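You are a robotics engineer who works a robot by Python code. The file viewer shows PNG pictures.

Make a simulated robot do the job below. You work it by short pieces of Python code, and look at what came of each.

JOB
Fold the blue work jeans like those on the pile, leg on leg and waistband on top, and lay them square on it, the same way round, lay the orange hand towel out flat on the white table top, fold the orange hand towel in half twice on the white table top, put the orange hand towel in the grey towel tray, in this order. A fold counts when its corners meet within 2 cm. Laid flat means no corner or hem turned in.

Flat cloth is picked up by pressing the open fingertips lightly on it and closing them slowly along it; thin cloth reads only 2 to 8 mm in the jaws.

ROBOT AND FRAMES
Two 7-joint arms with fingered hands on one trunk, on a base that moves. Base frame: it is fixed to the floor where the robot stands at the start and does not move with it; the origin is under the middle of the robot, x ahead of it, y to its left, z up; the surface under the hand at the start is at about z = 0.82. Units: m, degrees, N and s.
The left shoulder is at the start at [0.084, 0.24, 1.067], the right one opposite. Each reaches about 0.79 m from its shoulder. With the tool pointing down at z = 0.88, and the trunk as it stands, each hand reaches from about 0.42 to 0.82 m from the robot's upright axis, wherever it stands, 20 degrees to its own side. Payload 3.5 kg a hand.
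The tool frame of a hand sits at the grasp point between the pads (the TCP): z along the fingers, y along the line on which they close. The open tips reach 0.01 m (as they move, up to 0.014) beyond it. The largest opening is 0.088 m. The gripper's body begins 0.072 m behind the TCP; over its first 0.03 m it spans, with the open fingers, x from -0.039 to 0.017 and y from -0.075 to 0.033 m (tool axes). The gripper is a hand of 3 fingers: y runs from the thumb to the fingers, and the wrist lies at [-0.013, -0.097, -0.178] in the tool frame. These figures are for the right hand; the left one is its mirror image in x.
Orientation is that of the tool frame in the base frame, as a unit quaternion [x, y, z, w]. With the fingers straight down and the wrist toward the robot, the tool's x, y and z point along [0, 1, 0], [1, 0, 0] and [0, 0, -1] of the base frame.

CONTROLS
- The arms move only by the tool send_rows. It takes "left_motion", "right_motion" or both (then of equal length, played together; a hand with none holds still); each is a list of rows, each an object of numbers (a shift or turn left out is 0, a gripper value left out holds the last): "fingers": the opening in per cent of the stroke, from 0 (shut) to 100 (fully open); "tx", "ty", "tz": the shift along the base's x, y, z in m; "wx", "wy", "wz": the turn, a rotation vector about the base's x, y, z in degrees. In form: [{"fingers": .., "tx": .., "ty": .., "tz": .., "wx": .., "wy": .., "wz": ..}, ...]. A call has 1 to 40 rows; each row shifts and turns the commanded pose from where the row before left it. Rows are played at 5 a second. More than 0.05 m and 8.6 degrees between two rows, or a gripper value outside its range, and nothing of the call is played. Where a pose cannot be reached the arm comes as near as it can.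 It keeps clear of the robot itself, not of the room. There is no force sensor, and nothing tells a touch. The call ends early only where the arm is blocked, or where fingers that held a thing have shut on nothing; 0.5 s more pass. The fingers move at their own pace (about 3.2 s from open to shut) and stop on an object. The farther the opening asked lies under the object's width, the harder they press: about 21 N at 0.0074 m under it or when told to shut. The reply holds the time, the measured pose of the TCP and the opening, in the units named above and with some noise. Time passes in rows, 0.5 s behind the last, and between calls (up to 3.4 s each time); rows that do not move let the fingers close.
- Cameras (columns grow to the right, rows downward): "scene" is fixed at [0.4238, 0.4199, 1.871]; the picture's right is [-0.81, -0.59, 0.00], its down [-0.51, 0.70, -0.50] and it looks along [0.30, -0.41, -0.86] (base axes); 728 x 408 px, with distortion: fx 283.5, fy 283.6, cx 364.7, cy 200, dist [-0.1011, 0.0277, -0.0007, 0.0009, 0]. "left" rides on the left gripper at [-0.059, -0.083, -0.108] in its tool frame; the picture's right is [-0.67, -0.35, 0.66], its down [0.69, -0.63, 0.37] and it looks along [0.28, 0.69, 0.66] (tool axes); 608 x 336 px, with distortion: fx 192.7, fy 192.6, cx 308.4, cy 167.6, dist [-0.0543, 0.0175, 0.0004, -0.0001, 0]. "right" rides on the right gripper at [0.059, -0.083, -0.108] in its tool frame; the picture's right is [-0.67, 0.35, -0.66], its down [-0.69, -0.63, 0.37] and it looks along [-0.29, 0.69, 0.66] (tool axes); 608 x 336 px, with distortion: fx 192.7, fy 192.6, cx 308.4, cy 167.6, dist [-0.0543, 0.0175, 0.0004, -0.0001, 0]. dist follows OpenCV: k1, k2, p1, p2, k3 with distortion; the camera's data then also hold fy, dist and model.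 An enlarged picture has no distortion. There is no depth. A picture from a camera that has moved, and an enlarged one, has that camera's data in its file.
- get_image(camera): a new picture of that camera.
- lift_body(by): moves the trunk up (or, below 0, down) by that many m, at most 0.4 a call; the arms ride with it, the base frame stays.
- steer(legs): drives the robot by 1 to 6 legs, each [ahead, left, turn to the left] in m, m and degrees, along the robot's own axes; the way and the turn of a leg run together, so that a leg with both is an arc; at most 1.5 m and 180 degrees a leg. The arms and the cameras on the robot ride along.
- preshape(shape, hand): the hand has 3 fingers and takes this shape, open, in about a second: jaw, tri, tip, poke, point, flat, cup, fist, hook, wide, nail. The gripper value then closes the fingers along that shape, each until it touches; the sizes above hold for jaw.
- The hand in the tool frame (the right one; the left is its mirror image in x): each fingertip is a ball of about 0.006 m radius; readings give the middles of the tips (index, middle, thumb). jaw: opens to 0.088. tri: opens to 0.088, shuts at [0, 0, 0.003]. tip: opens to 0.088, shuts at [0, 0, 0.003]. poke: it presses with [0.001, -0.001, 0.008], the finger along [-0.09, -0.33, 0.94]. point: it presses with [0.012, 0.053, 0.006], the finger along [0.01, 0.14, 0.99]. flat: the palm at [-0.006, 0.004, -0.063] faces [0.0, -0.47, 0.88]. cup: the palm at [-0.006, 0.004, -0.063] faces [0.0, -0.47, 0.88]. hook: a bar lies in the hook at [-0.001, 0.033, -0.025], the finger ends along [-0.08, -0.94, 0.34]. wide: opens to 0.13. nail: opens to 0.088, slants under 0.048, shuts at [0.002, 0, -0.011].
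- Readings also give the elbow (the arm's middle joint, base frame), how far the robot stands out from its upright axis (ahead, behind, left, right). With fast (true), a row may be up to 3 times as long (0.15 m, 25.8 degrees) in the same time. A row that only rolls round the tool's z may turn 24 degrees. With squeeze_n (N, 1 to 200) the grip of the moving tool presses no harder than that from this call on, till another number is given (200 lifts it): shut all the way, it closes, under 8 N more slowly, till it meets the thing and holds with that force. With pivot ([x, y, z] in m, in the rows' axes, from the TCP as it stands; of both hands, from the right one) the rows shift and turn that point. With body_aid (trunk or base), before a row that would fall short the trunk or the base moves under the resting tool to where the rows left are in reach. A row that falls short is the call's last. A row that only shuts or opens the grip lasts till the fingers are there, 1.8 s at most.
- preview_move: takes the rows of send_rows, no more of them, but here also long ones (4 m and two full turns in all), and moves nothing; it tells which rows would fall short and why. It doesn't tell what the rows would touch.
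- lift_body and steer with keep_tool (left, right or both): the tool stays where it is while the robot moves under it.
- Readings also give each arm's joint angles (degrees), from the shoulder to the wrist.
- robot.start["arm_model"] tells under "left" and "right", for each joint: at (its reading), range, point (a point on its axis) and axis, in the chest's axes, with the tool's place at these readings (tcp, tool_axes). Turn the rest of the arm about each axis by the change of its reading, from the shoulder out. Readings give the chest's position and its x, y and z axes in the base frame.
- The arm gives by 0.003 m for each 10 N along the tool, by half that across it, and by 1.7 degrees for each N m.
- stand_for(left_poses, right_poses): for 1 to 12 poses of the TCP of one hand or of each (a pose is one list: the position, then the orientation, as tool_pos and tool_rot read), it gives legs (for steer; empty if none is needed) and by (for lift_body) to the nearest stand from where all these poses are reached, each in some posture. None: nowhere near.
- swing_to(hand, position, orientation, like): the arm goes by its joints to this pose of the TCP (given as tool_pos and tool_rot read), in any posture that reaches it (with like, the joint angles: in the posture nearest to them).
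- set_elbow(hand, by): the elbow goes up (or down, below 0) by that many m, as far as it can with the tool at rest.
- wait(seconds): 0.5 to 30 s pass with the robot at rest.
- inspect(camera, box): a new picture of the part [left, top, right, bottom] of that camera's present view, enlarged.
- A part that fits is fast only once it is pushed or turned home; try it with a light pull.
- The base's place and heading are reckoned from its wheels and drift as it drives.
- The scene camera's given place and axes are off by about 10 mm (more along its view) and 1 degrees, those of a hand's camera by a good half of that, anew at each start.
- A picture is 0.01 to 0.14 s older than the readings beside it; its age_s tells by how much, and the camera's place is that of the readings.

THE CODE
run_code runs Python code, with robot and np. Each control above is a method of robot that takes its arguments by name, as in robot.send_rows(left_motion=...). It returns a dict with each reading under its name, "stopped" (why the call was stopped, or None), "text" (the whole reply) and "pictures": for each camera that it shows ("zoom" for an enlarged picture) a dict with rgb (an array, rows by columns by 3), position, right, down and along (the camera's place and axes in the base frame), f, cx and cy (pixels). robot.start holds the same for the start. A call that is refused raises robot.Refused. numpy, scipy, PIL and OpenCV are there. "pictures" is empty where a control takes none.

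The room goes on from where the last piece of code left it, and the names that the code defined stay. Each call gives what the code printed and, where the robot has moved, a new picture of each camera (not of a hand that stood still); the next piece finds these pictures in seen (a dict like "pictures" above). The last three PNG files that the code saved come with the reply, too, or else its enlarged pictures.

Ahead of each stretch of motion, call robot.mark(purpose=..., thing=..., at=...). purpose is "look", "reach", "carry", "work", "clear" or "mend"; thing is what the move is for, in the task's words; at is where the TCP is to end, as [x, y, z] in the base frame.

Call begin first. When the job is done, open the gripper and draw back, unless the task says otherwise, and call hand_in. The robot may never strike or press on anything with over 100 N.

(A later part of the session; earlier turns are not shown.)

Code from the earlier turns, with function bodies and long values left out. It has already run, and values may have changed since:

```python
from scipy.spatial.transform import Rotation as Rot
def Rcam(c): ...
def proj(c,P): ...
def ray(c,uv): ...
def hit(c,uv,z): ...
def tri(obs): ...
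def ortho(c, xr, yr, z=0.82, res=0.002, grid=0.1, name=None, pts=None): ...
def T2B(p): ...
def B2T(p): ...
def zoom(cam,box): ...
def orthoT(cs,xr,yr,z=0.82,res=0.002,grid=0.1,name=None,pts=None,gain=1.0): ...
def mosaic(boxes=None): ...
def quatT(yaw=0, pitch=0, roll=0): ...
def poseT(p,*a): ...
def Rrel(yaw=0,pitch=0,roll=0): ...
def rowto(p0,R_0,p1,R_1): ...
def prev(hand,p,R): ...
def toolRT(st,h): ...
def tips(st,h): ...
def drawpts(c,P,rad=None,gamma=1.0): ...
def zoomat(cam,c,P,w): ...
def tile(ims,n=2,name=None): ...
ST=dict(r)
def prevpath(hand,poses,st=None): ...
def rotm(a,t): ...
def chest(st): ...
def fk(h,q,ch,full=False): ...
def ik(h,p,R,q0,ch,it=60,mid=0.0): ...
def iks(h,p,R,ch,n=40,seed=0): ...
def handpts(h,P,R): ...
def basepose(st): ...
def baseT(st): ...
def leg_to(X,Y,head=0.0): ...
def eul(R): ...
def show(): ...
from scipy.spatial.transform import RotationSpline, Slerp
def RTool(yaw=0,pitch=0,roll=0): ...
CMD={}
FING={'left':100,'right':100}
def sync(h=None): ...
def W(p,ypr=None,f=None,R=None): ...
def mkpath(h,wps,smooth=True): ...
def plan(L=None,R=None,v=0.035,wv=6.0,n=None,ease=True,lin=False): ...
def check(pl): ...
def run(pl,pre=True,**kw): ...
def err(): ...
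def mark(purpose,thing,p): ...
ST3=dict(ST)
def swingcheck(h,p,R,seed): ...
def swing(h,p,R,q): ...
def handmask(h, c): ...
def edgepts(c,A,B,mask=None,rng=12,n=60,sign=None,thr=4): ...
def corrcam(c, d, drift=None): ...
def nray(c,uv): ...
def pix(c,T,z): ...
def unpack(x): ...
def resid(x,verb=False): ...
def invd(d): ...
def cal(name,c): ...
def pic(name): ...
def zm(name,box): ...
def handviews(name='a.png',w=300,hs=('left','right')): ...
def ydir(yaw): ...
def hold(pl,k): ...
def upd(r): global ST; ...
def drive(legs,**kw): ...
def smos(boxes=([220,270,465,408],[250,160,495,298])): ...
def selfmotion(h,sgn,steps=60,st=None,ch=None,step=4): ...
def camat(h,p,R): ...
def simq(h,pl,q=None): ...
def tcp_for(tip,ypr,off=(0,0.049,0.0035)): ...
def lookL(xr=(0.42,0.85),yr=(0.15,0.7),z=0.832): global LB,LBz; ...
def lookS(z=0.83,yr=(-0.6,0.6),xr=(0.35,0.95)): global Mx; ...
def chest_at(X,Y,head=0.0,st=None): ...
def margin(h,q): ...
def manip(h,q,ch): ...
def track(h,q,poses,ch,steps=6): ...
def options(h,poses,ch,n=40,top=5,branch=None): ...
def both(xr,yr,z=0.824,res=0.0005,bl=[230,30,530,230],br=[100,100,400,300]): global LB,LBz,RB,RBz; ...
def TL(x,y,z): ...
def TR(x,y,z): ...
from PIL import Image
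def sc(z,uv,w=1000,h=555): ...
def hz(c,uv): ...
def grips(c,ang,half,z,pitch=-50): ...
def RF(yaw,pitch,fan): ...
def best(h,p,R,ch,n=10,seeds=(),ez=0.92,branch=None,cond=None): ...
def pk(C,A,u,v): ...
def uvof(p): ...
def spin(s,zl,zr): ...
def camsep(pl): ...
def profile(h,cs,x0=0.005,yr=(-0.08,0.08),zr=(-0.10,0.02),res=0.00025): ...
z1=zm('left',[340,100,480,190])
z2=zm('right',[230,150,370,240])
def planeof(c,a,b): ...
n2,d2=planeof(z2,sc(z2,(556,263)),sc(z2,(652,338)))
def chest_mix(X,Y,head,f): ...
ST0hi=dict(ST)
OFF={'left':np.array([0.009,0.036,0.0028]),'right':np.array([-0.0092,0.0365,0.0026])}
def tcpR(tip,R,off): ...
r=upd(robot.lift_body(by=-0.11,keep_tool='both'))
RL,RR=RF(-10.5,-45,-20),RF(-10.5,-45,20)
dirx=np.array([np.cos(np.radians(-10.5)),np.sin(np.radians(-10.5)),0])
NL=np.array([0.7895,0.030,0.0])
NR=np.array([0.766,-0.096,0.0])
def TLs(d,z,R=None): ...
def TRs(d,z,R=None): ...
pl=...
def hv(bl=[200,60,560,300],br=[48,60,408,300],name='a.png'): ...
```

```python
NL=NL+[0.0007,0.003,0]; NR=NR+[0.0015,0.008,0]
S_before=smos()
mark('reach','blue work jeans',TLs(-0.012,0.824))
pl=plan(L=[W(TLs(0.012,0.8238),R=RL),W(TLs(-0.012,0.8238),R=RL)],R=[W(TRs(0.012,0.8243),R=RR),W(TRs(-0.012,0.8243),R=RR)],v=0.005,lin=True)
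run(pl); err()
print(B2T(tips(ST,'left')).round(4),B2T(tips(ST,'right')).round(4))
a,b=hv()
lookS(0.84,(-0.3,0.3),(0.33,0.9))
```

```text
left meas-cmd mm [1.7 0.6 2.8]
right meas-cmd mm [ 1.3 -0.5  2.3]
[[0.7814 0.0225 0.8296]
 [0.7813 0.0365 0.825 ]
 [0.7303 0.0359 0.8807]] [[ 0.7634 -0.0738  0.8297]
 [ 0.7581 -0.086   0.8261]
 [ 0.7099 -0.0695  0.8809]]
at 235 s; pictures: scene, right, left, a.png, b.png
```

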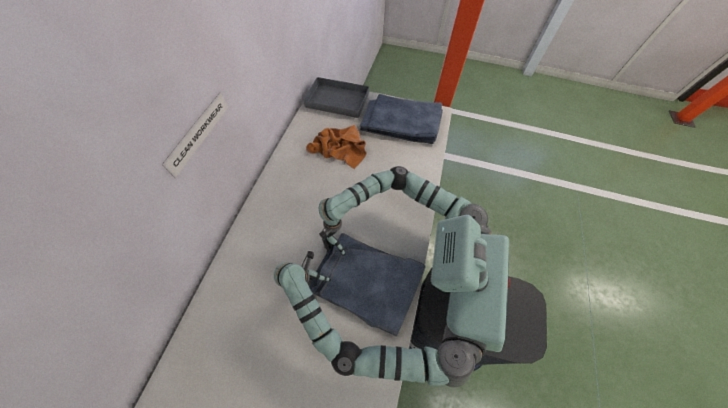

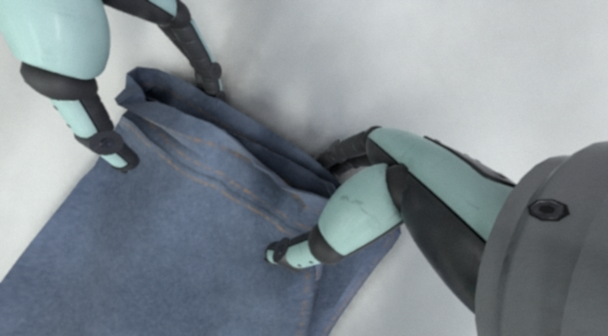

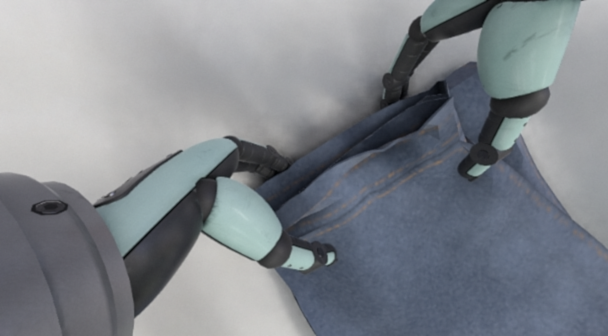

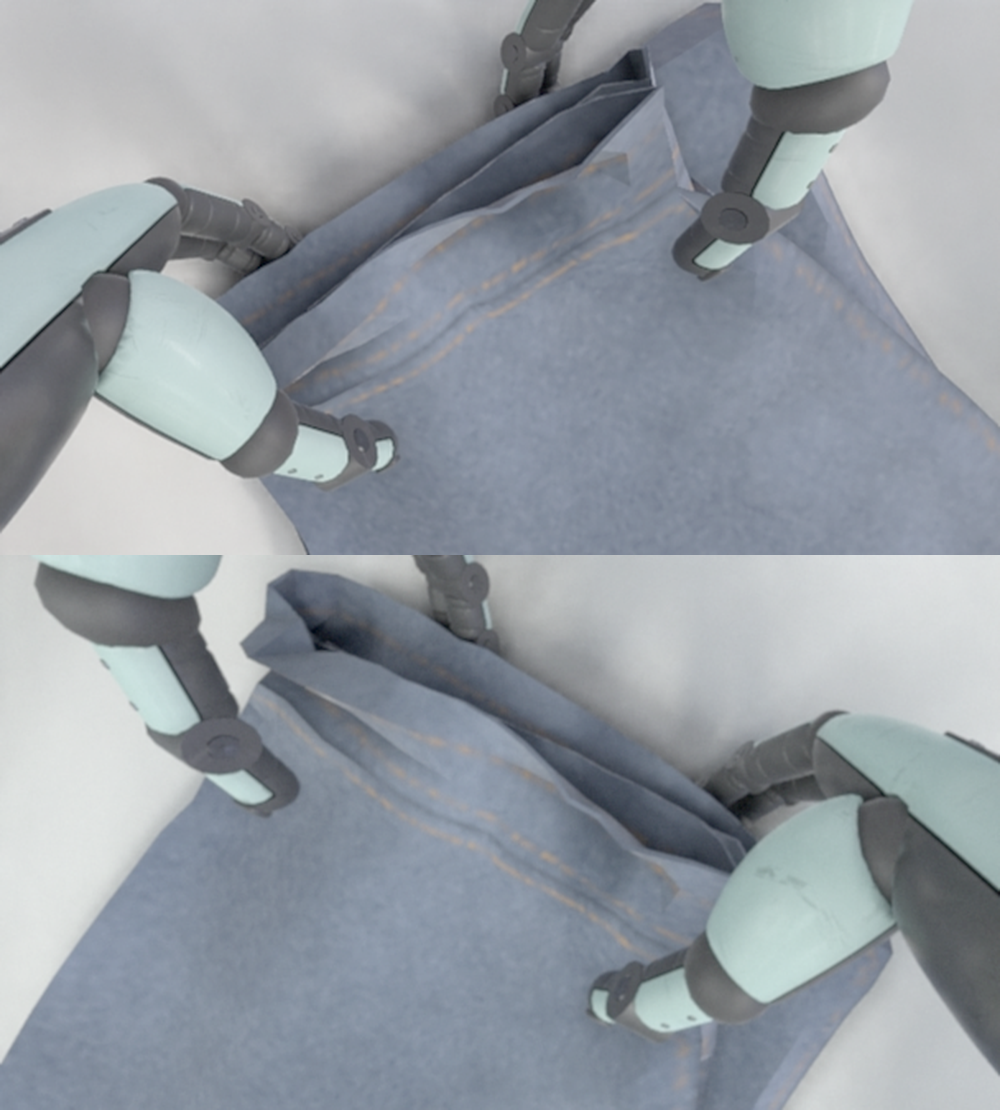

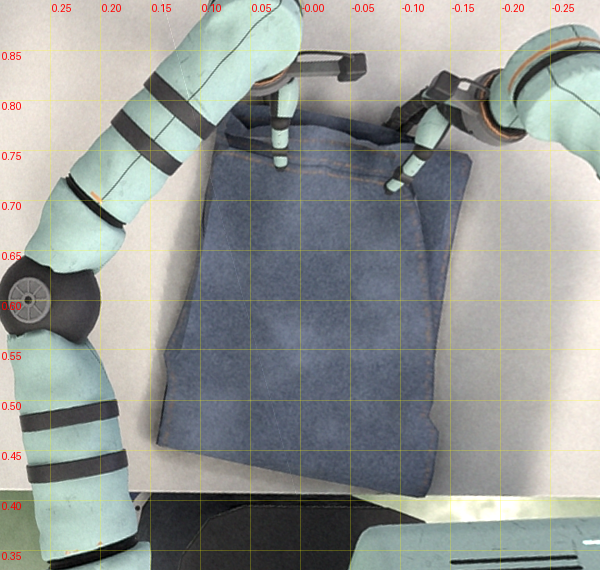

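```python
pl=plan(L=[W(TLs(-0.034,0.8258),R=RL)],R=[W(TRs(-0.034,0.8260),R=RR)],v=0.005,lin=True)
run(pl); err()
print(B2T(tips(ST,'left')).round(4),B2T(tips(ST,'right')).round(4))
a,b=hv([200,20,560,260],[48,20,408,260])
lookS(0.84,(-0.3,0.3),(0.33,0.9))
```

```text
left meas-cmd mm [0.5 1.  1.7]
right meas-cmd mm [ 1.  -0.4  1.3]
[[0.7585 0.0268 0.8304]
 [0.7589 0.0408 0.8256]
 [0.7076 0.0403 0.8817]] [[ 0.7414 -0.0698  0.8303]
 [ 0.7361 -0.082   0.8268]
 [ 0.688  -0.0655  0.8816]]
at 237 s; pictures: scene, right, left, a.png, b.png
```

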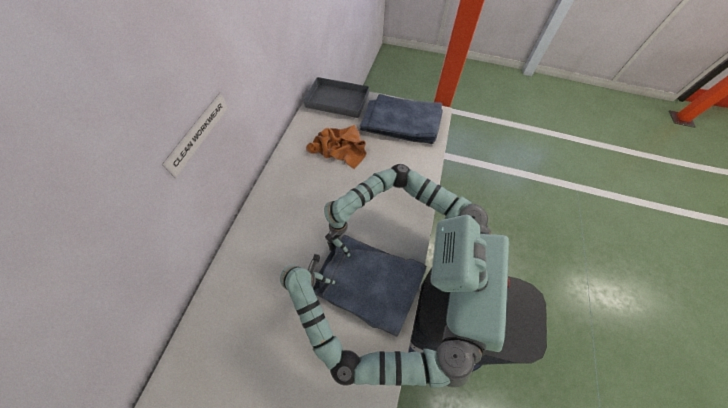

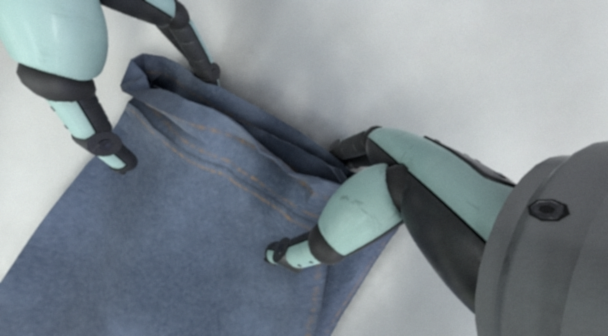

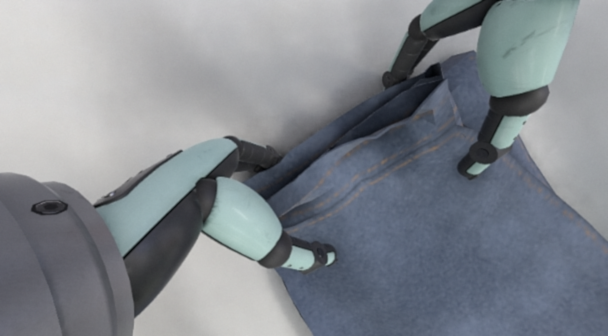

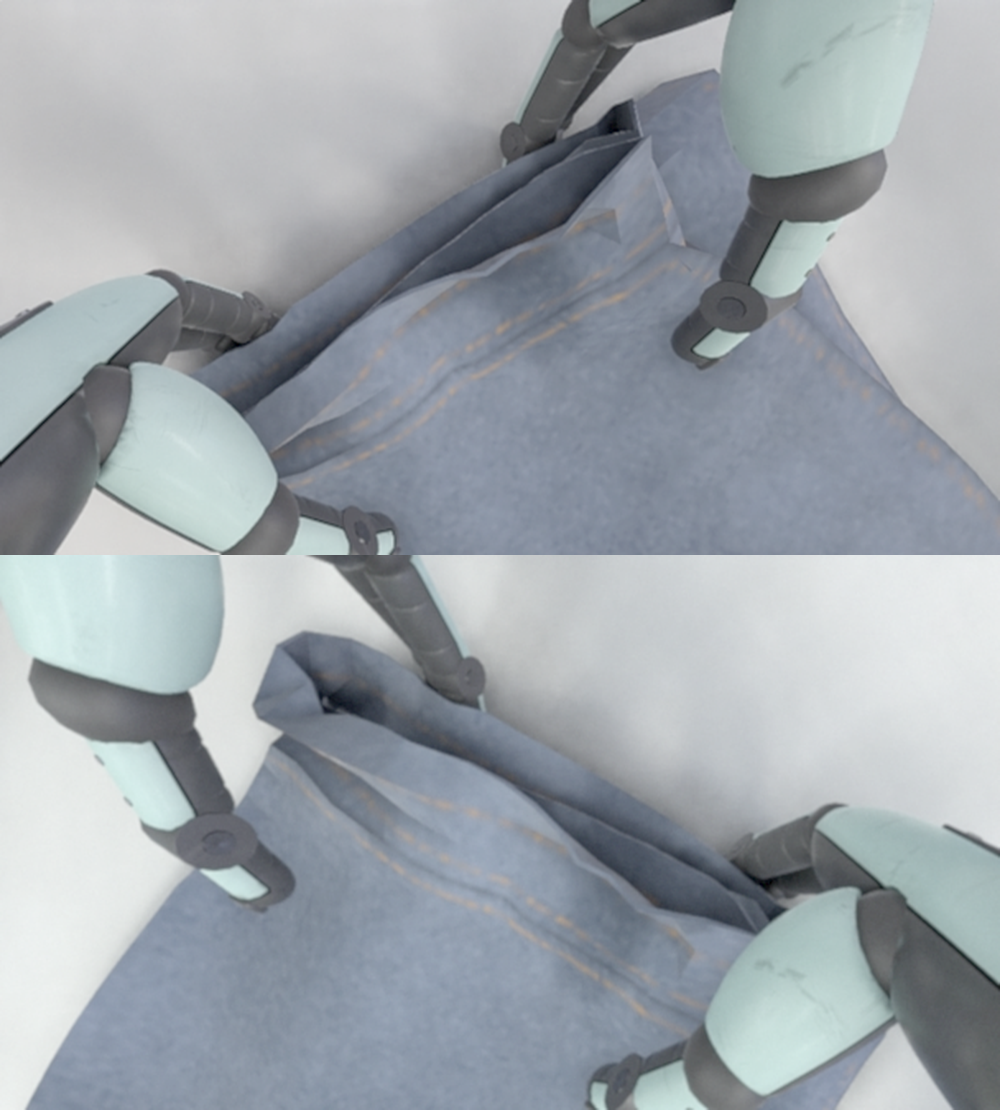

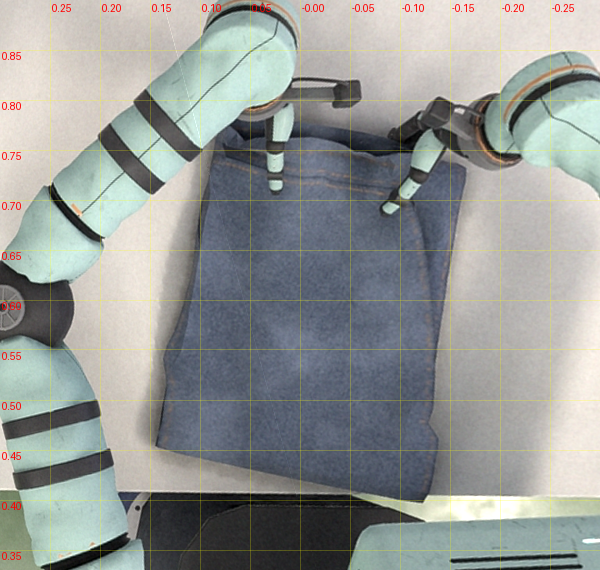

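```python
z1=zm('left',[380,30,520,110]);z2=zm('right',[270,110,410,190]);z3=zm('scene',[305,228,375,268])
tile([drawpts(z,[],gamma=0.6).resize((1000,555),Image.LANCZOS) for z in (z1,z2,z3)],1,'b.png')
P,e=tri([(a,sc(a,(715,70))),(z3,sc(z3,(0,0)))])
for nm,u,v in [('wleft',(0,0),(0,0))]: pass
```

```text
at 237 s; pictures: b.png
```

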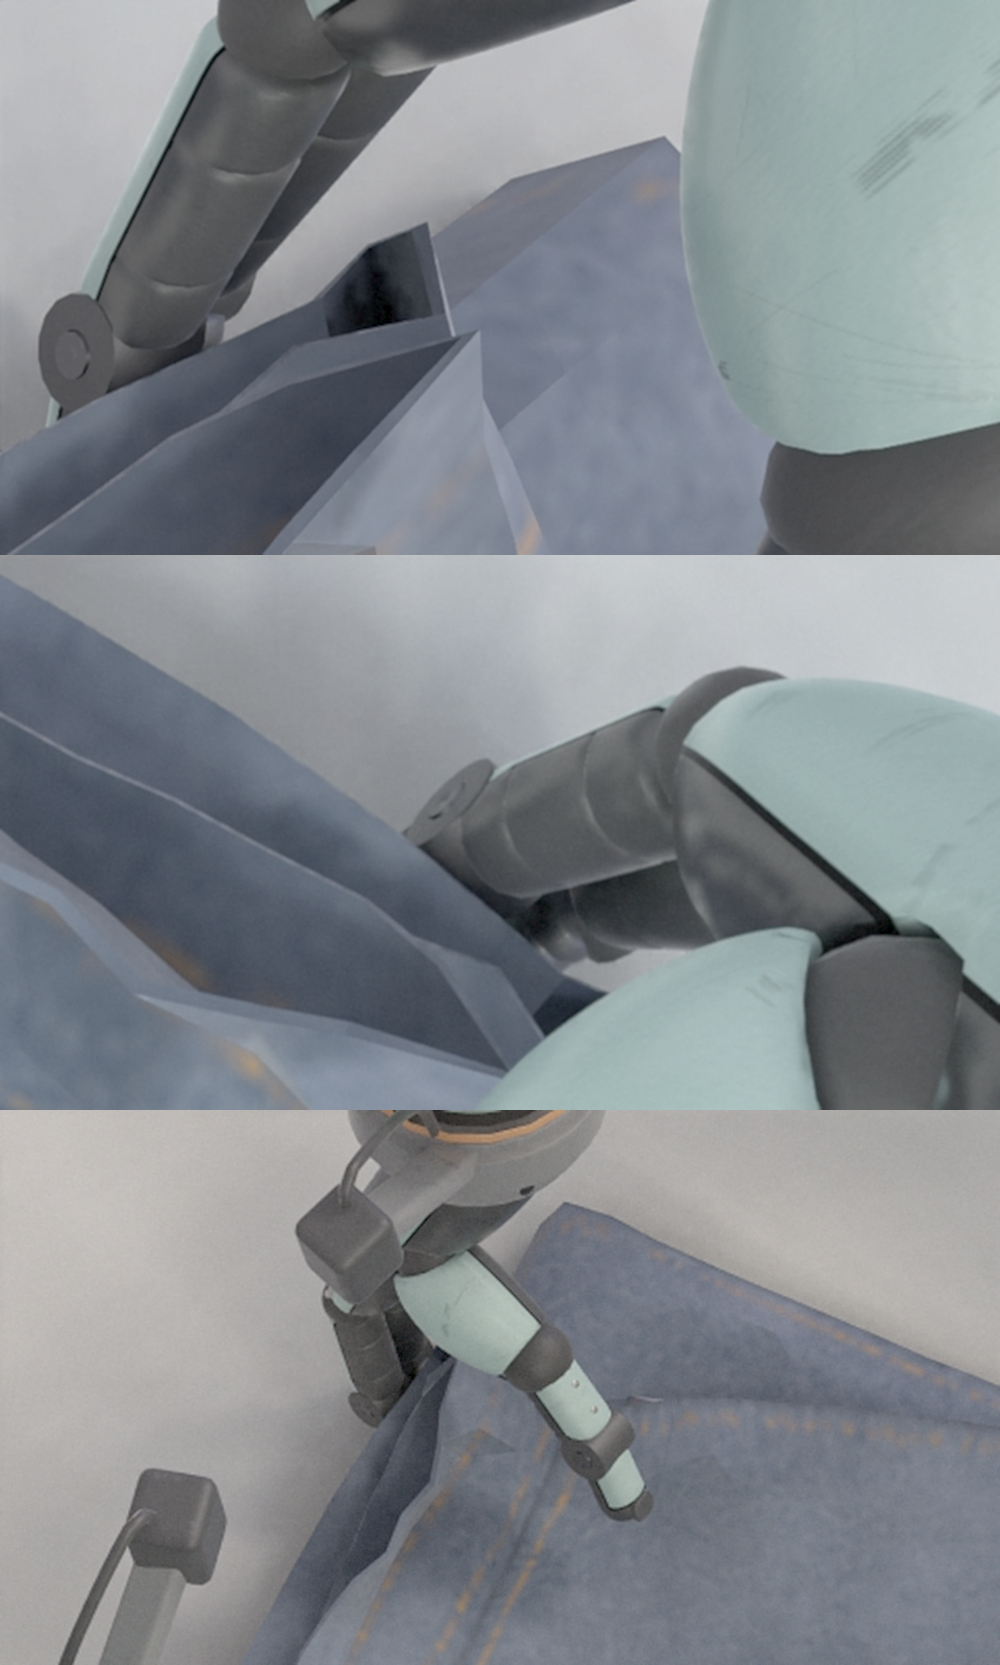

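```python
P,e=tri([(z1,sc(z1,(665,137))),(z3,sc(z3,(565,93)))]);print('knee corner',B2T(P).round(4),np.round(e,4))
# waistband features seen by both hand cameras
for nm,u,v in [('tri tip',(620,240),(690,970-555)),('tri top',(615,210),(696,950-555)),('mid stitch',(437,385),(505,905-555))]:
    P,e=tri([(a,sc(a,u)),(b,sc(b,v))]);print(nm,B2T(P).round(4),np.round(e,4))
# lowest ply edge: intersect the sight planes of both cameras
n2,d2=planeof(b,sc(b,(520,738-555)),sc(b,(720,855-555)))
for uv in [(330,280),(420,215),(500,168)]:
    v=ray(a,sc(a,uv));p=np.array(a['position']);t=(d2-n2@p)/(n2@v);print('edge',B2T(p+t*v).round(4),[B2T(hit(a,sc(a,uv),z)).round(3).tolist() for z in (0.84,0.86)])
for uv in [(510,180),(430,235),(450,310)]: print([B2T(hit(z1,sc(z1,uv),z)).round(3).tolist() for z in (0.825,0.835,0.845)])
p,Rm=toolRT(ST,'right')
for y,z in [(0.036,0.003),(0.039,-0.009),(0.040,-0.027)]: print(B2T(p+Rm@[0.0,y,z]).round(4))
```

```text
knee corner [ 0.7346 -0.1729  0.8194] [0.0009 0.0009]
tri tip [ 0.7206 -0.0748  0.8612] [0.0013 0.0013]
tri top [ 0.7296 -0.0735  0.8707] [0. 0.]
mid stitch [ 0.7161 -0.002   0.8331] [0.0009 0.0009]
edge [7.796e-01 2.000e-04 7.949e-01] [[0.775, 0.002, 0.84], [0.773, 0.003, 0.86]]
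edge [ 0.7798 -0.0798  0.701 ] [[0.77, -0.039, 0.84], [0.769, -0.033, 0.86]]
edge [ 0.7625 -0.0694  0.8452] [[0.763, -0.072, 0.84], [0.762, -0.062, 0.86]]
[[0.744, -0.148, 0.825], [0.745, -0.139, 0.835], [0.746, -0.13, 0.845]]
[[0.746, -0.135, 0.825], [0.747, -0.127, 0.835], [0.748, -0.119, 0.845]]
[[0.737, -0.131, 0.825], [0.738, -0.123, 0.835], [0.739, -0.115, 0.845]]
[ 0.7385 -0.0739  0.8299]
[ 0.7477 -0.0797  0.8359]
[ 0.7589 -0.088   0.8472]
at 237 s; pictures: none, as the robot has not moved
```

```python
pth=[(-0.038,0.838),(-0.046,0.850),(-0.062,0.853)]
pl=plan(L=[W(TLs(d,z),R=RL) for d,z in pth],R=[W(TRs(d,z),R=RR) for d,z in pth],v=0.006)
run(pl); err()
print(B2T(tips(ST,'left')).round(4),B2T(tips(ST,'right')).round(4))
a,b=hv([200,0,600,260],[8,0,408,260])
lookS(0.84,(-0.3,0.3),(0.33,0.9))
```

```text
left meas-cmd mm [ 0.5  1.4 -0.1]
right meas-cmd mm [0.7 0.3 0. ]
[[0.7297 0.0321 0.8568]
 [0.7304 0.046  0.8525]
 [0.6801 0.0458 0.9072]] [[ 0.7134 -0.0639  0.8558]
 [ 0.7081 -0.0761  0.8523]
 [ 0.6604 -0.0597  0.9075]]
at 240 s; pictures: scene, right, left, a.png, b.png
```

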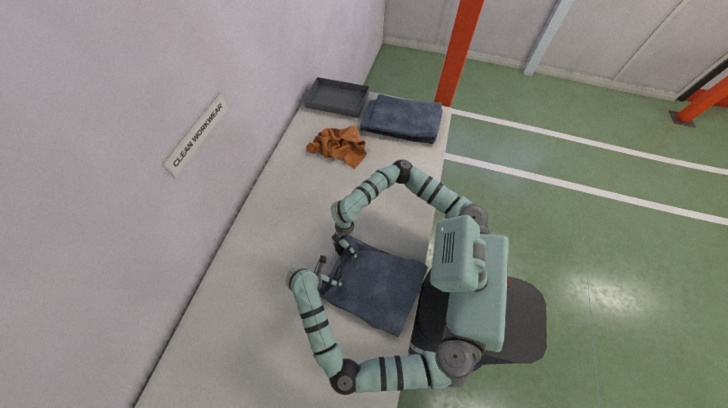

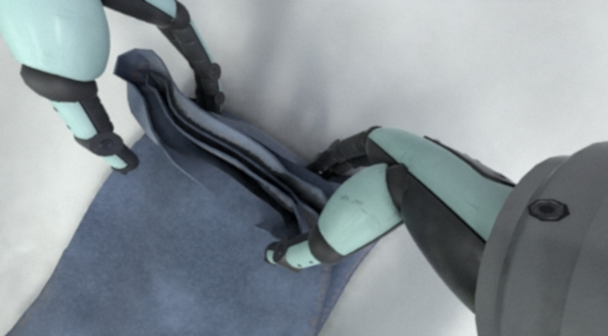

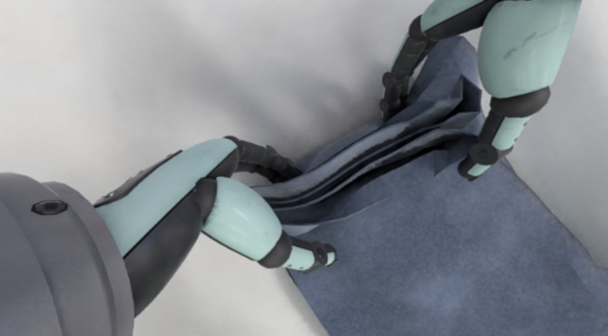

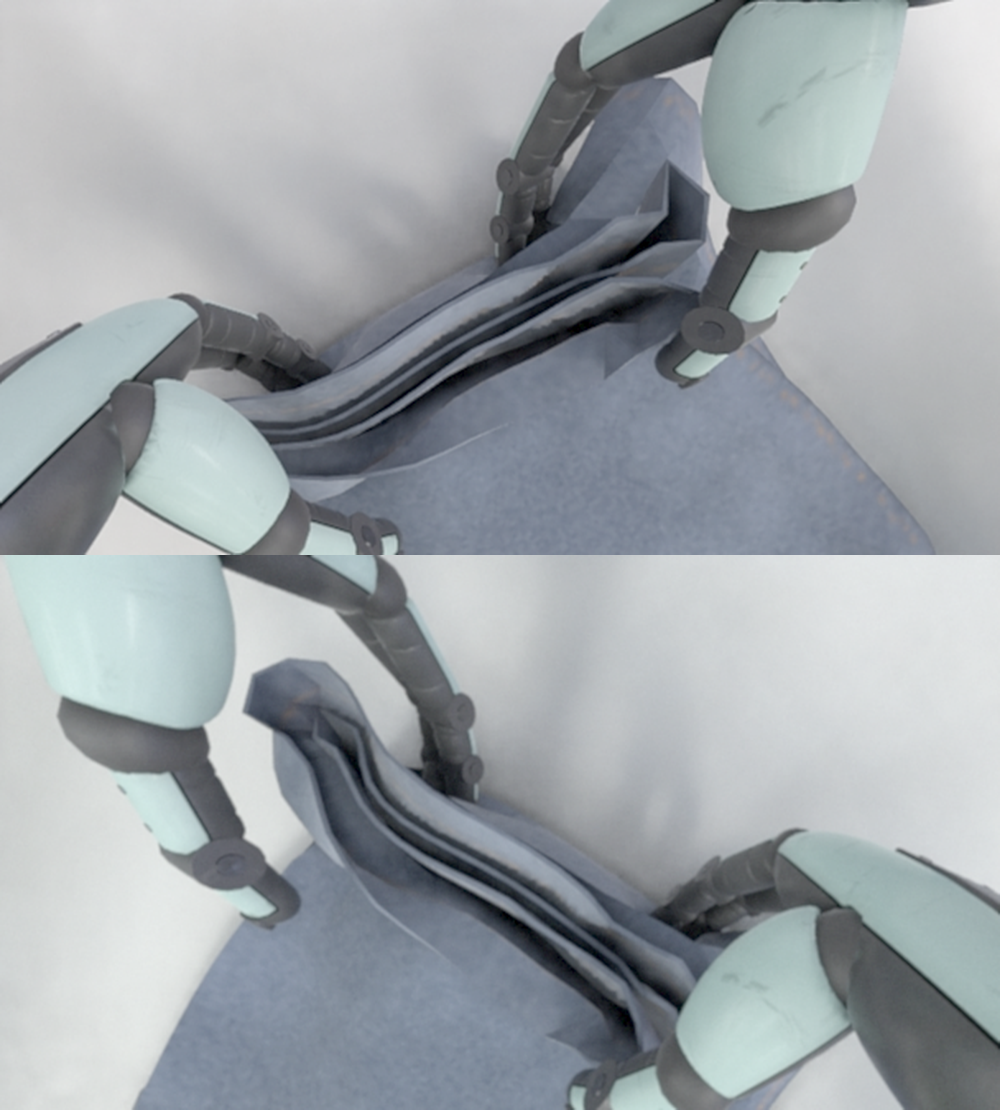

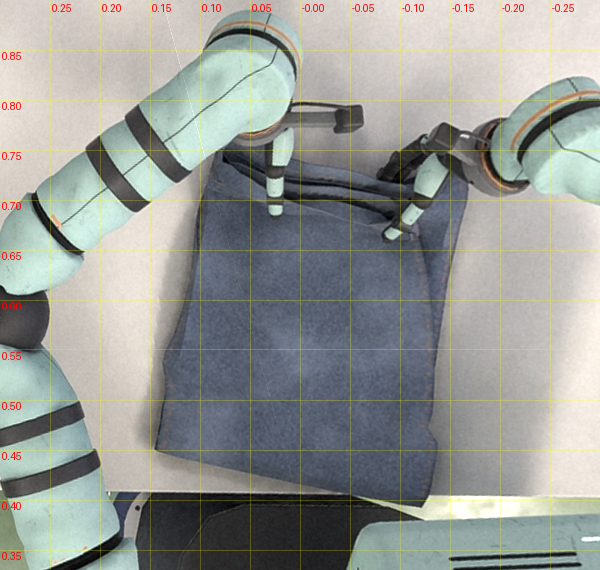

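```python
z1=zm('left',[350,80,450,136]);z2=zm('right',[160,85,260,141]);z3=zm('scene',[310,232,380,292])
z4=zm('left',[255,140,355,196]);z5=zm('right',[250,140,350,196])
tile([drawpts(z,tips(ST,'left').tolist()+tips(ST,'right').tolist(),0.006,gamma=0.5).resize((800,444),Image.LANCZOS) for z in (z1,z2,z4,z5,z3)],2,'b.png')
```

```text
at 240 s; pictures: b.png
```

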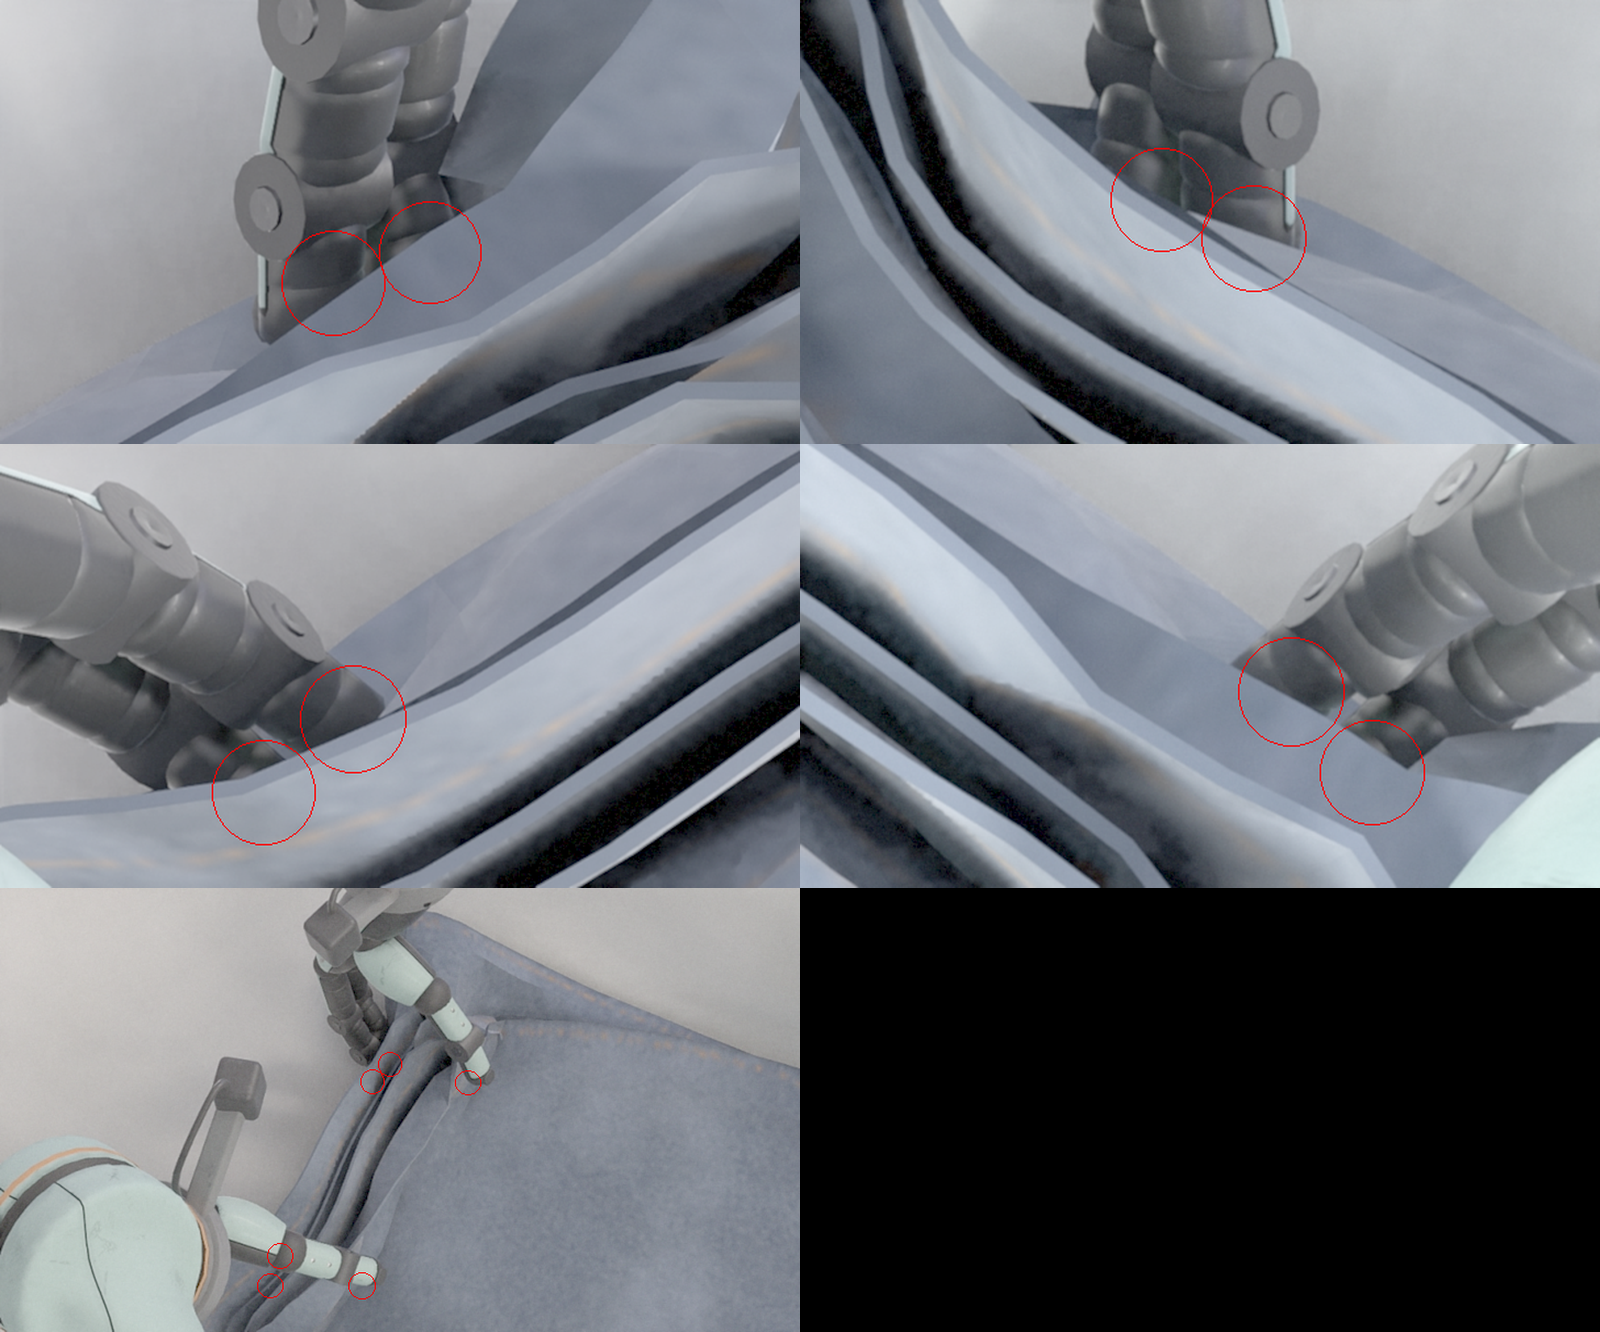

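```python
def offF(h,f):   # middle fingertip in the tool frame at opening f
    o=OFF[h].copy(); o[1]=0.0062+0.0438*f/100*0.99; return o
def WS(h,d,z,pit,f):
    R=RF(-10.5,pit,-20 if h=='left' else 20); N=NL if h=='left' else NR
    return W(tcpR(N+dirx*d+[0,0,z],R,offF(h,f)),R=R,f=f)
mark('mend','blue work jeans',B2T(WS('right',-0.060,0.853,-35,25)['p']))
pl=plan(R=[WS('right',-0.061,0.852,-28,70),WS('right',-0.061,0.851,-12,66)],v=0.02,wv=6)
print(check(pl)); run(pl); print(B2T(tips(ST,'right')).round(4))
w=[WS('right',-0.061,0.851,-13,55),WS('right',-0.062,0.851,-19,42),WS('right',-0.063,0.852,-28,30),WS('right',-0.063,0.853,-33,22)]
pl=plan(R=w,n=10,ease=False,lin=True); print([round(r_['fingers']) for r_ in pl['right']['rows']])
a,b=hv([200,0,600,260],[8,0,408,260])
```

```text
['every row is in reach']
[[ 0.7074 -0.0633  0.8563]
 [ 0.7047 -0.0759  0.8515]
 [ 0.6484 -0.0577  0.8685]]
[53, 48, 44, 40, 37, 35, 32, 29, 25, 22]
at 242 s; pictures: scene, right, a.png
```

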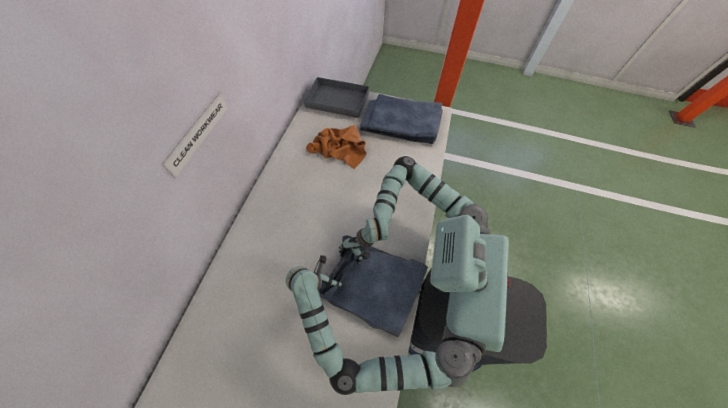

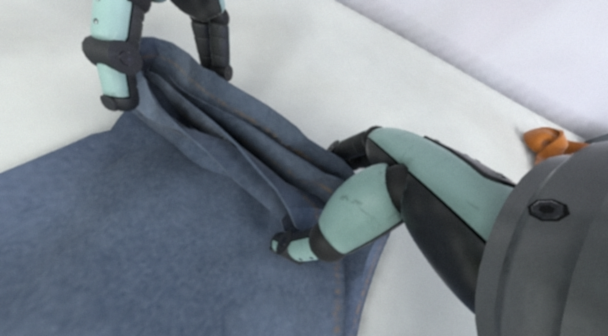

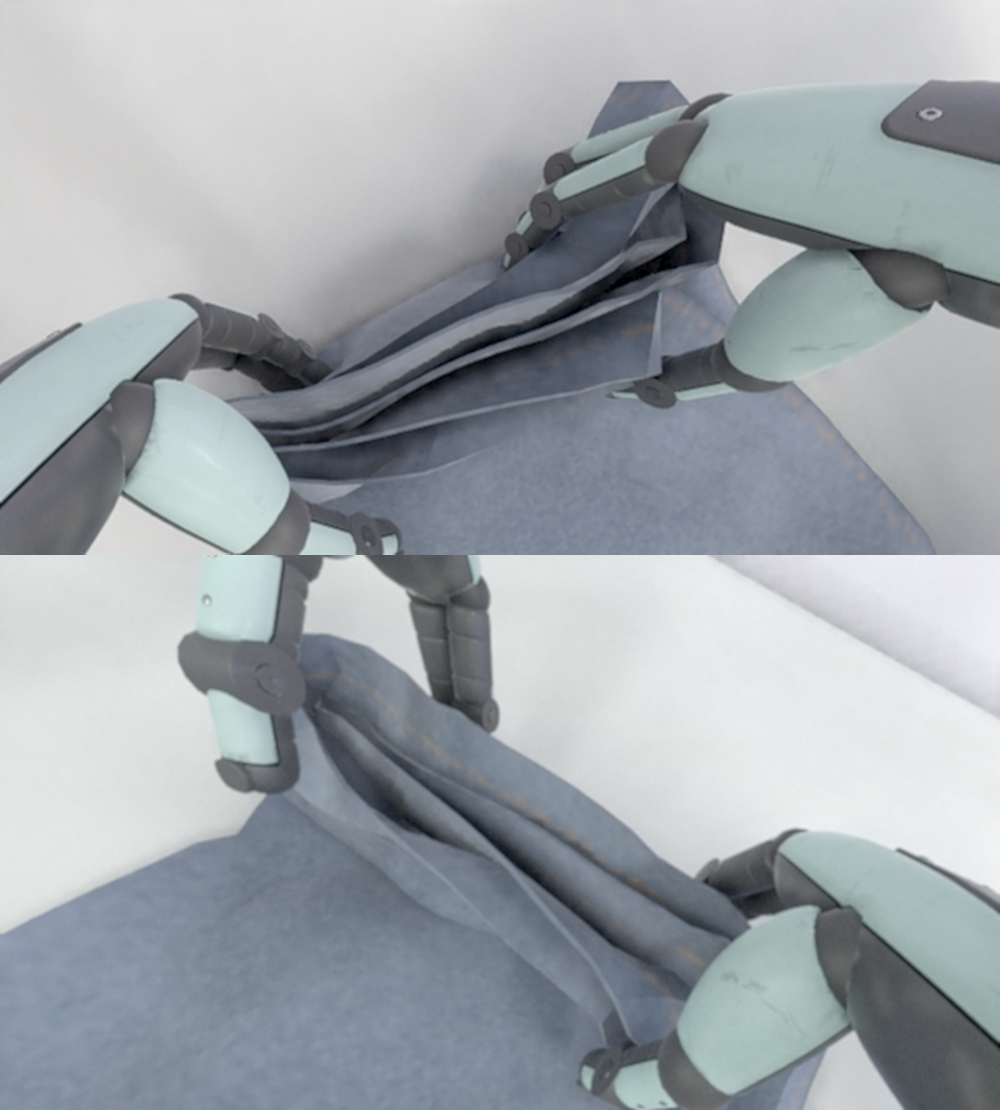

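```python
pl=plan(R=[WS('right',-0.060,0.852,-12,92),WS('right',-0.060,0.852,-1,92)],n=6,ease=False,lin=True)
print([round(r_['fingers']) for r_ in pl['right']['rows']])
ws=[WS('right',-0.060,0.852,-12,76),WS('right',-0.060,0.852,-12,86),WS('right',-0.060,0.852,-9,94),WS('right',-0.060,0.852,-4,94),WS('right',-0.060,0.852,0,94)]
def rowsplan(**hs):
    out={}
    for h,ws in hs.items():
        rows=[];p0,R_0=CMD[h];fs=[];f0=FING[h];Rs=[]
        for w in ws:
            Q=w['R'] if w['R'] is not None else R_0; f0=w['f'] if w['f'] is not None else f0
            row=rowto(p0,R_0,w['p'],Q);row['fingers']=float(f0);rows.append(row);p0,R_0=w['p'],Q;fs.append(f0);Rs.append(Q)
        out[h]=dict(rows=rows,p=np.array([w['p'] for w in ws]),R=np.array(Rs),f=np.array(fs))
    return out
pl=rowsplan(right=ws); run(pl); print(B2T(tips(ST,'right')).round(4)); err()
a,b=hv([200,0,600,260],[8,60,408,320])
```

```text
[92, 92, 92, 92, 92, 92]
[[ 0.7135 -0.0653  0.8574]
 [ 0.7099 -0.078   0.8517]
 [ 0.6172 -0.0512  0.856 ]]
left meas-cmd mm [ 0.4  1.5 -0.3]
right meas-cmd mm [ 0.3 -0.2  0.2]
at 245 s; pictures: scene, right, a.png
```

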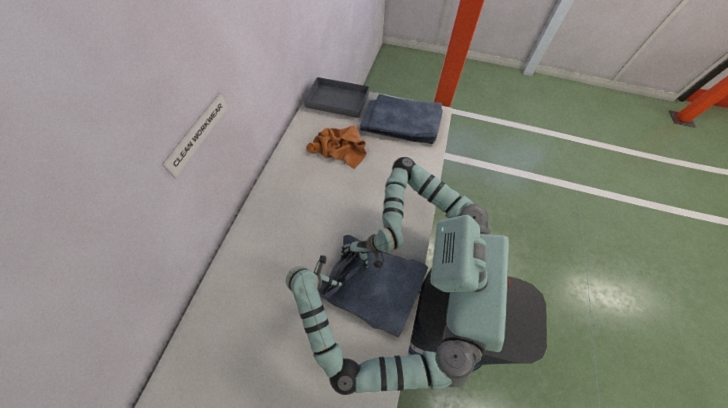

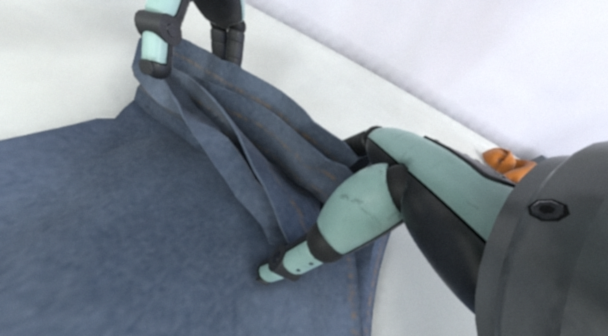

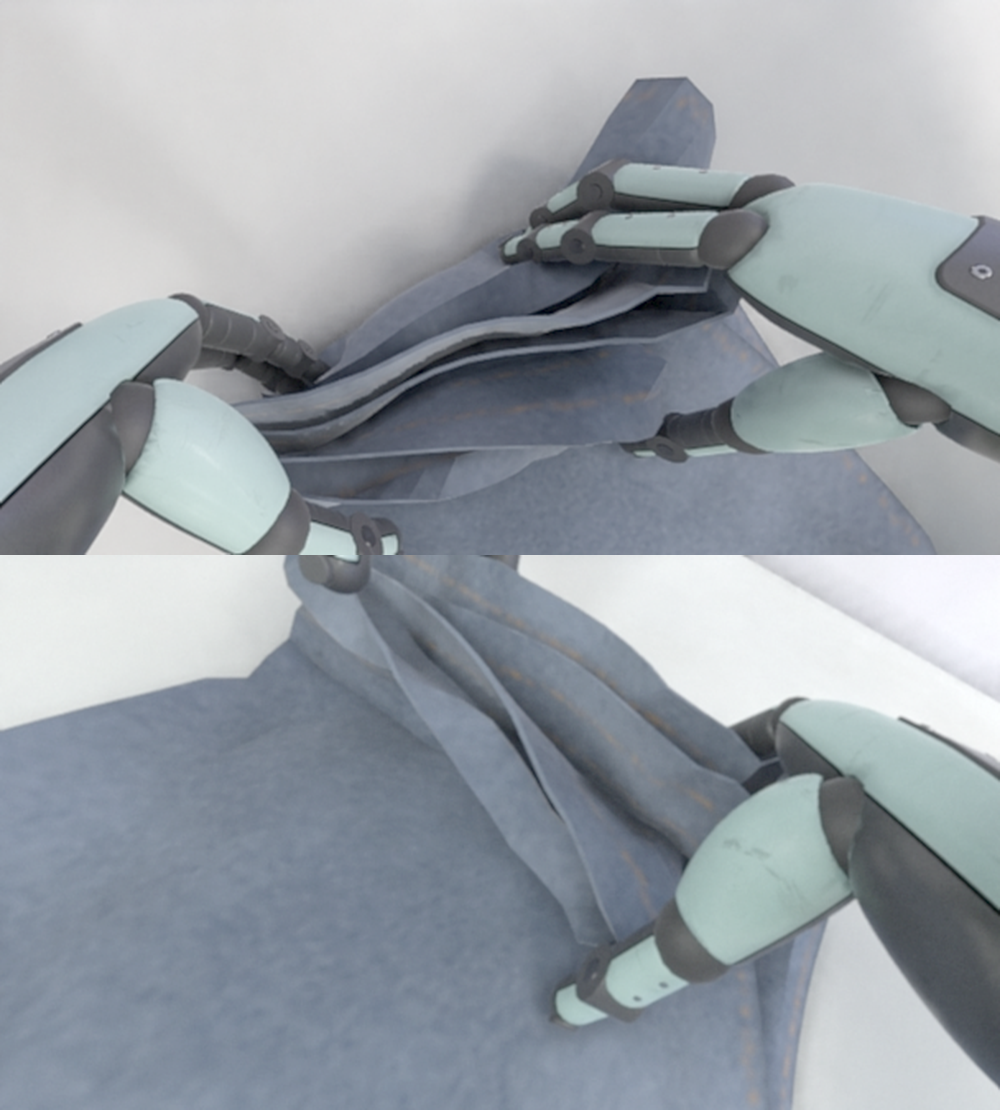

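```python
fs=np.linspace(89,20,15); pits=np.interp(fs,[20,30,45,65,89],[-30,-22,-11,-4,-0.5])
ws=[WS('right',-0.060,0.852,p_,f_) for p_,f_ in zip(pits,fs)]
ws+= [dict(ws[-1],f=10),dict(ws[-1],f=0),dict(ws[-1],f=0)]
pl=rowsplan(right=ws); run(pl,squeeze_n=8); show(); print(B2T(tips(ST,'right')).round(4)); err()
a,b=hv([200,0,600,260],[108,60,458,300])
```

```text
STOPPED stopped in row 17 (right hand): the held thing left the tool; the commanded pose is now the measured one
NOTE stopped in row 17 (right hand) the held thing left the tool; the commanded pose is now the measured one
clock: 249.4
left_tool_pos: [0.6492, 0.2839, 0.8821]
left_tool_rot: [0.536, 0.739, -0.39, -0.12]
left_finger_gap: 0.0608
left_shape: jaw
left_fingertips: [[-0.0052, 0.0356, 0.0041], [0.009, 0.0375, 0.0034], [-0.0008, -0.0369, 0.002]]
left_joint angles: [99.2, 47.6, -49.5, 80.5, 145.5, -128.6, 105.5]
left_elbow: [0.432, 0.48, 0.979]
right_tool_pos: [0.681, 0.1787, 0.8639]
right_tool_rot: [0.647, 0.699, -0.086, -0.292]
right_finger_gap: 0.0589
right_shape: jaw
right_fingertips: [[0.0049, 0.0447, 0.0042], [-0.0086, 0.0284, 0.0033], [-0.0005, -0.0327, 0.0037]]
right_joint angles: [106.4, 53.6, -64.7, 101.6, 119.2, -97.0, 123.7]
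right_elbow: [0.67, -0.179, 1.016]
right joints allow a turn about the tool's z of: [60.0, -130.0]
trunk travel left (down, up): [-0.078, 0.376]
robot x, y, heading: [0.1532, 0.0135, 20.7]
stands out: [0.67, 0.25, 0.42, 0.42]
chest position: [0.234, 0.0401, 0.9822]
chest axes: [[0.8708, 0.326, -0.368], [-0.3506, 0.9365, 0.0], [0.3446, 0.129, 0.9298]]
stopped in row 17 (right hand): the held thing left the tool; the commanded pose is now the measured one
t 249.4 base (array([ 0.1484, -0.0402]), np.float64(0.5)) chest z 0.9822
left [0.7073 0.0423 0.8821] ypr [  3.9 -46.6 -13.9] gap 0.0608 q [99, 48, -50, 80, 146, -129, 106] elb [0.57 0.3  0.98] 
    tips [[-0.0052, 0.0356, 0.0041], [0.009, 0.0375, 0.0034], [-0.0008, -0.0369, 0.002]]
right [ 0.7008 -0.0674  0.8639] ypr [-20.7 -31.4  17.3] gap 0.0589 q [106, 54, -65, 102, 119, -97, 124] elb [ 0.57 -0.4   1.02] 
    tips [[0.0049, 0.0447, 0.0042], [-0.0086, 0.0284, 0.0033], [-0.0005, -0.0327, 0.0037]]
[[ 0.7389 -0.0683  0.8397]
 [ 0.7208 -0.0782  0.8445]
 [ 0.6713 -0.0612  0.877 ]]
left meas-cmd mm [ 0.5  1.4 -0.4]
right meas-cmd mm [0. 0. 0.]
at 251 s; pictures: scene, right, a.png
```

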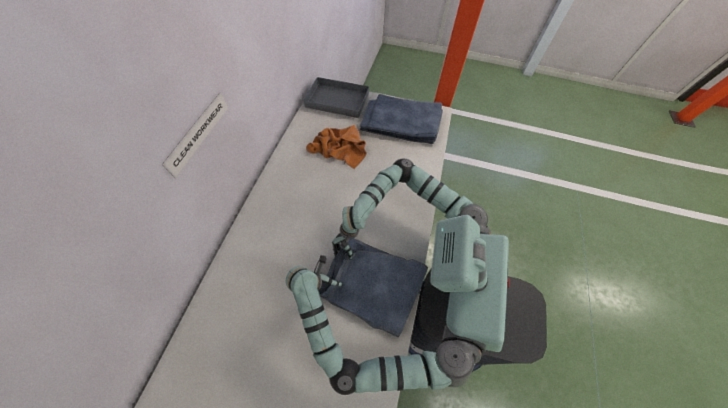

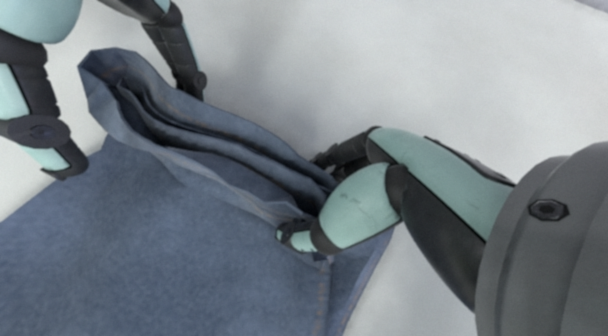

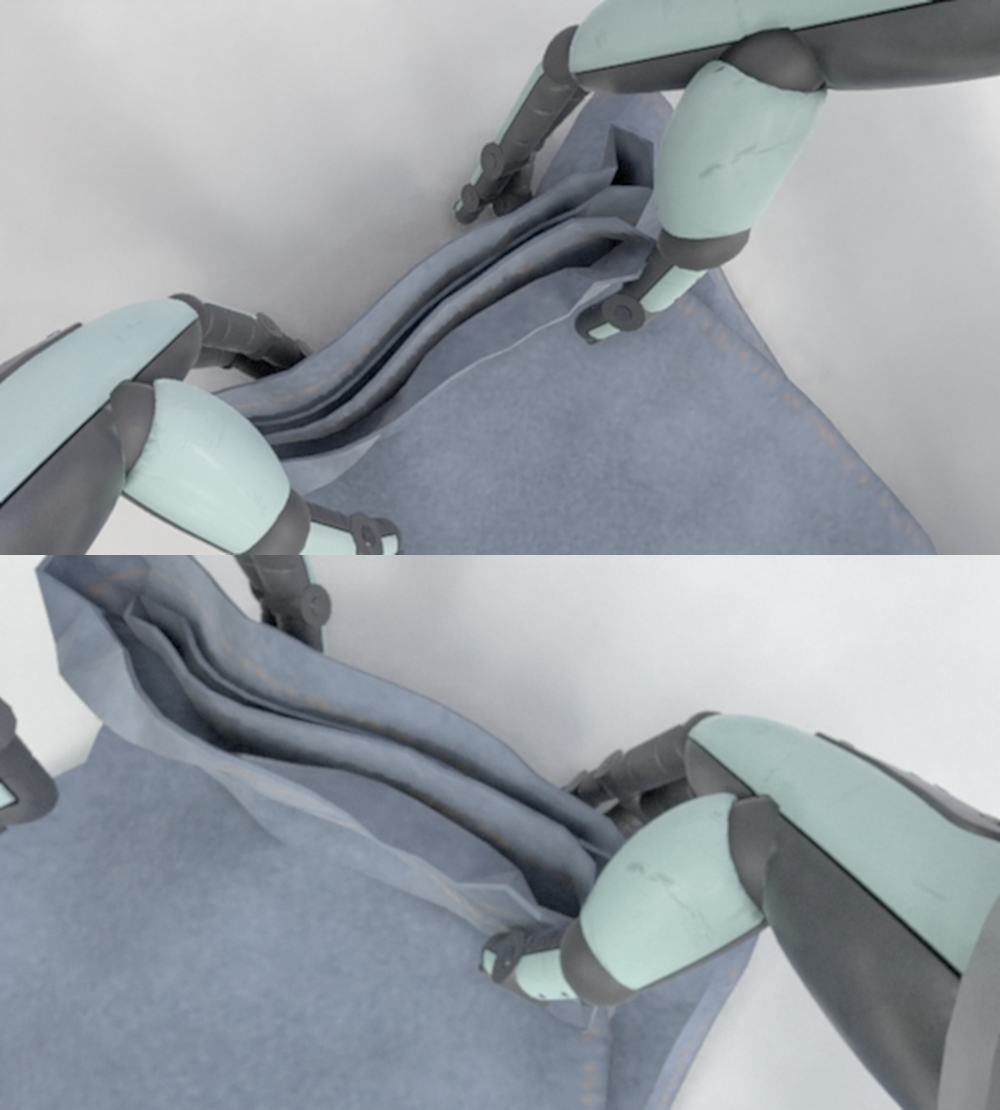

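```python
sync('right')
r=upd(robot.send_rows(right_motion=[dict(fingers=0)]+[dict()]*4,squeeze_n=13)); FING['right']=0
print(r['stopped']); show(); print(B2T(tips(ST,'right')).round(4)); err()
a,b=hv([200,0,600,260],[108,60,458,300])
```

```text
None
t 252.8 base (array([ 0.1484, -0.0402]), np.float64(0.5)) chest z 0.9822
left [0.7074 0.0422 0.8821] ypr [  3.9 -46.6 -13.9] gap 0.061 q [99, 48, -49, 81, 146, -129, 106] elb [0.57 0.3  0.98] 
    tips [[-0.005, 0.0374, 0.0025], [0.009, 0.0375, 0.0034], [-0.0008, -0.0369, 0.002]]
right [ 0.7009 -0.0674  0.8639] ypr [-20.6 -31.3  17.2] gap 0.0317 q [106, 54, -65, 102, 119, -97, 124] elb [ 0.57 -0.4   1.01] 
    tips [[0.0057, 0.0299, 0.0062], [-0.0098, 0.0117, 0.0049], [0.0013, -0.01, 0.0006]]
[[ 0.7259 -0.0643  0.8457]
 [ 0.7057 -0.0759  0.8512]
 [ 0.6926 -0.0644  0.8688]]
left meas-cmd mm [ 0.6  1.4 -0.4]
right meas-cmd mm [0.1 0.1 0. ]
at 253 s; pictures: scene, right, a.png
```

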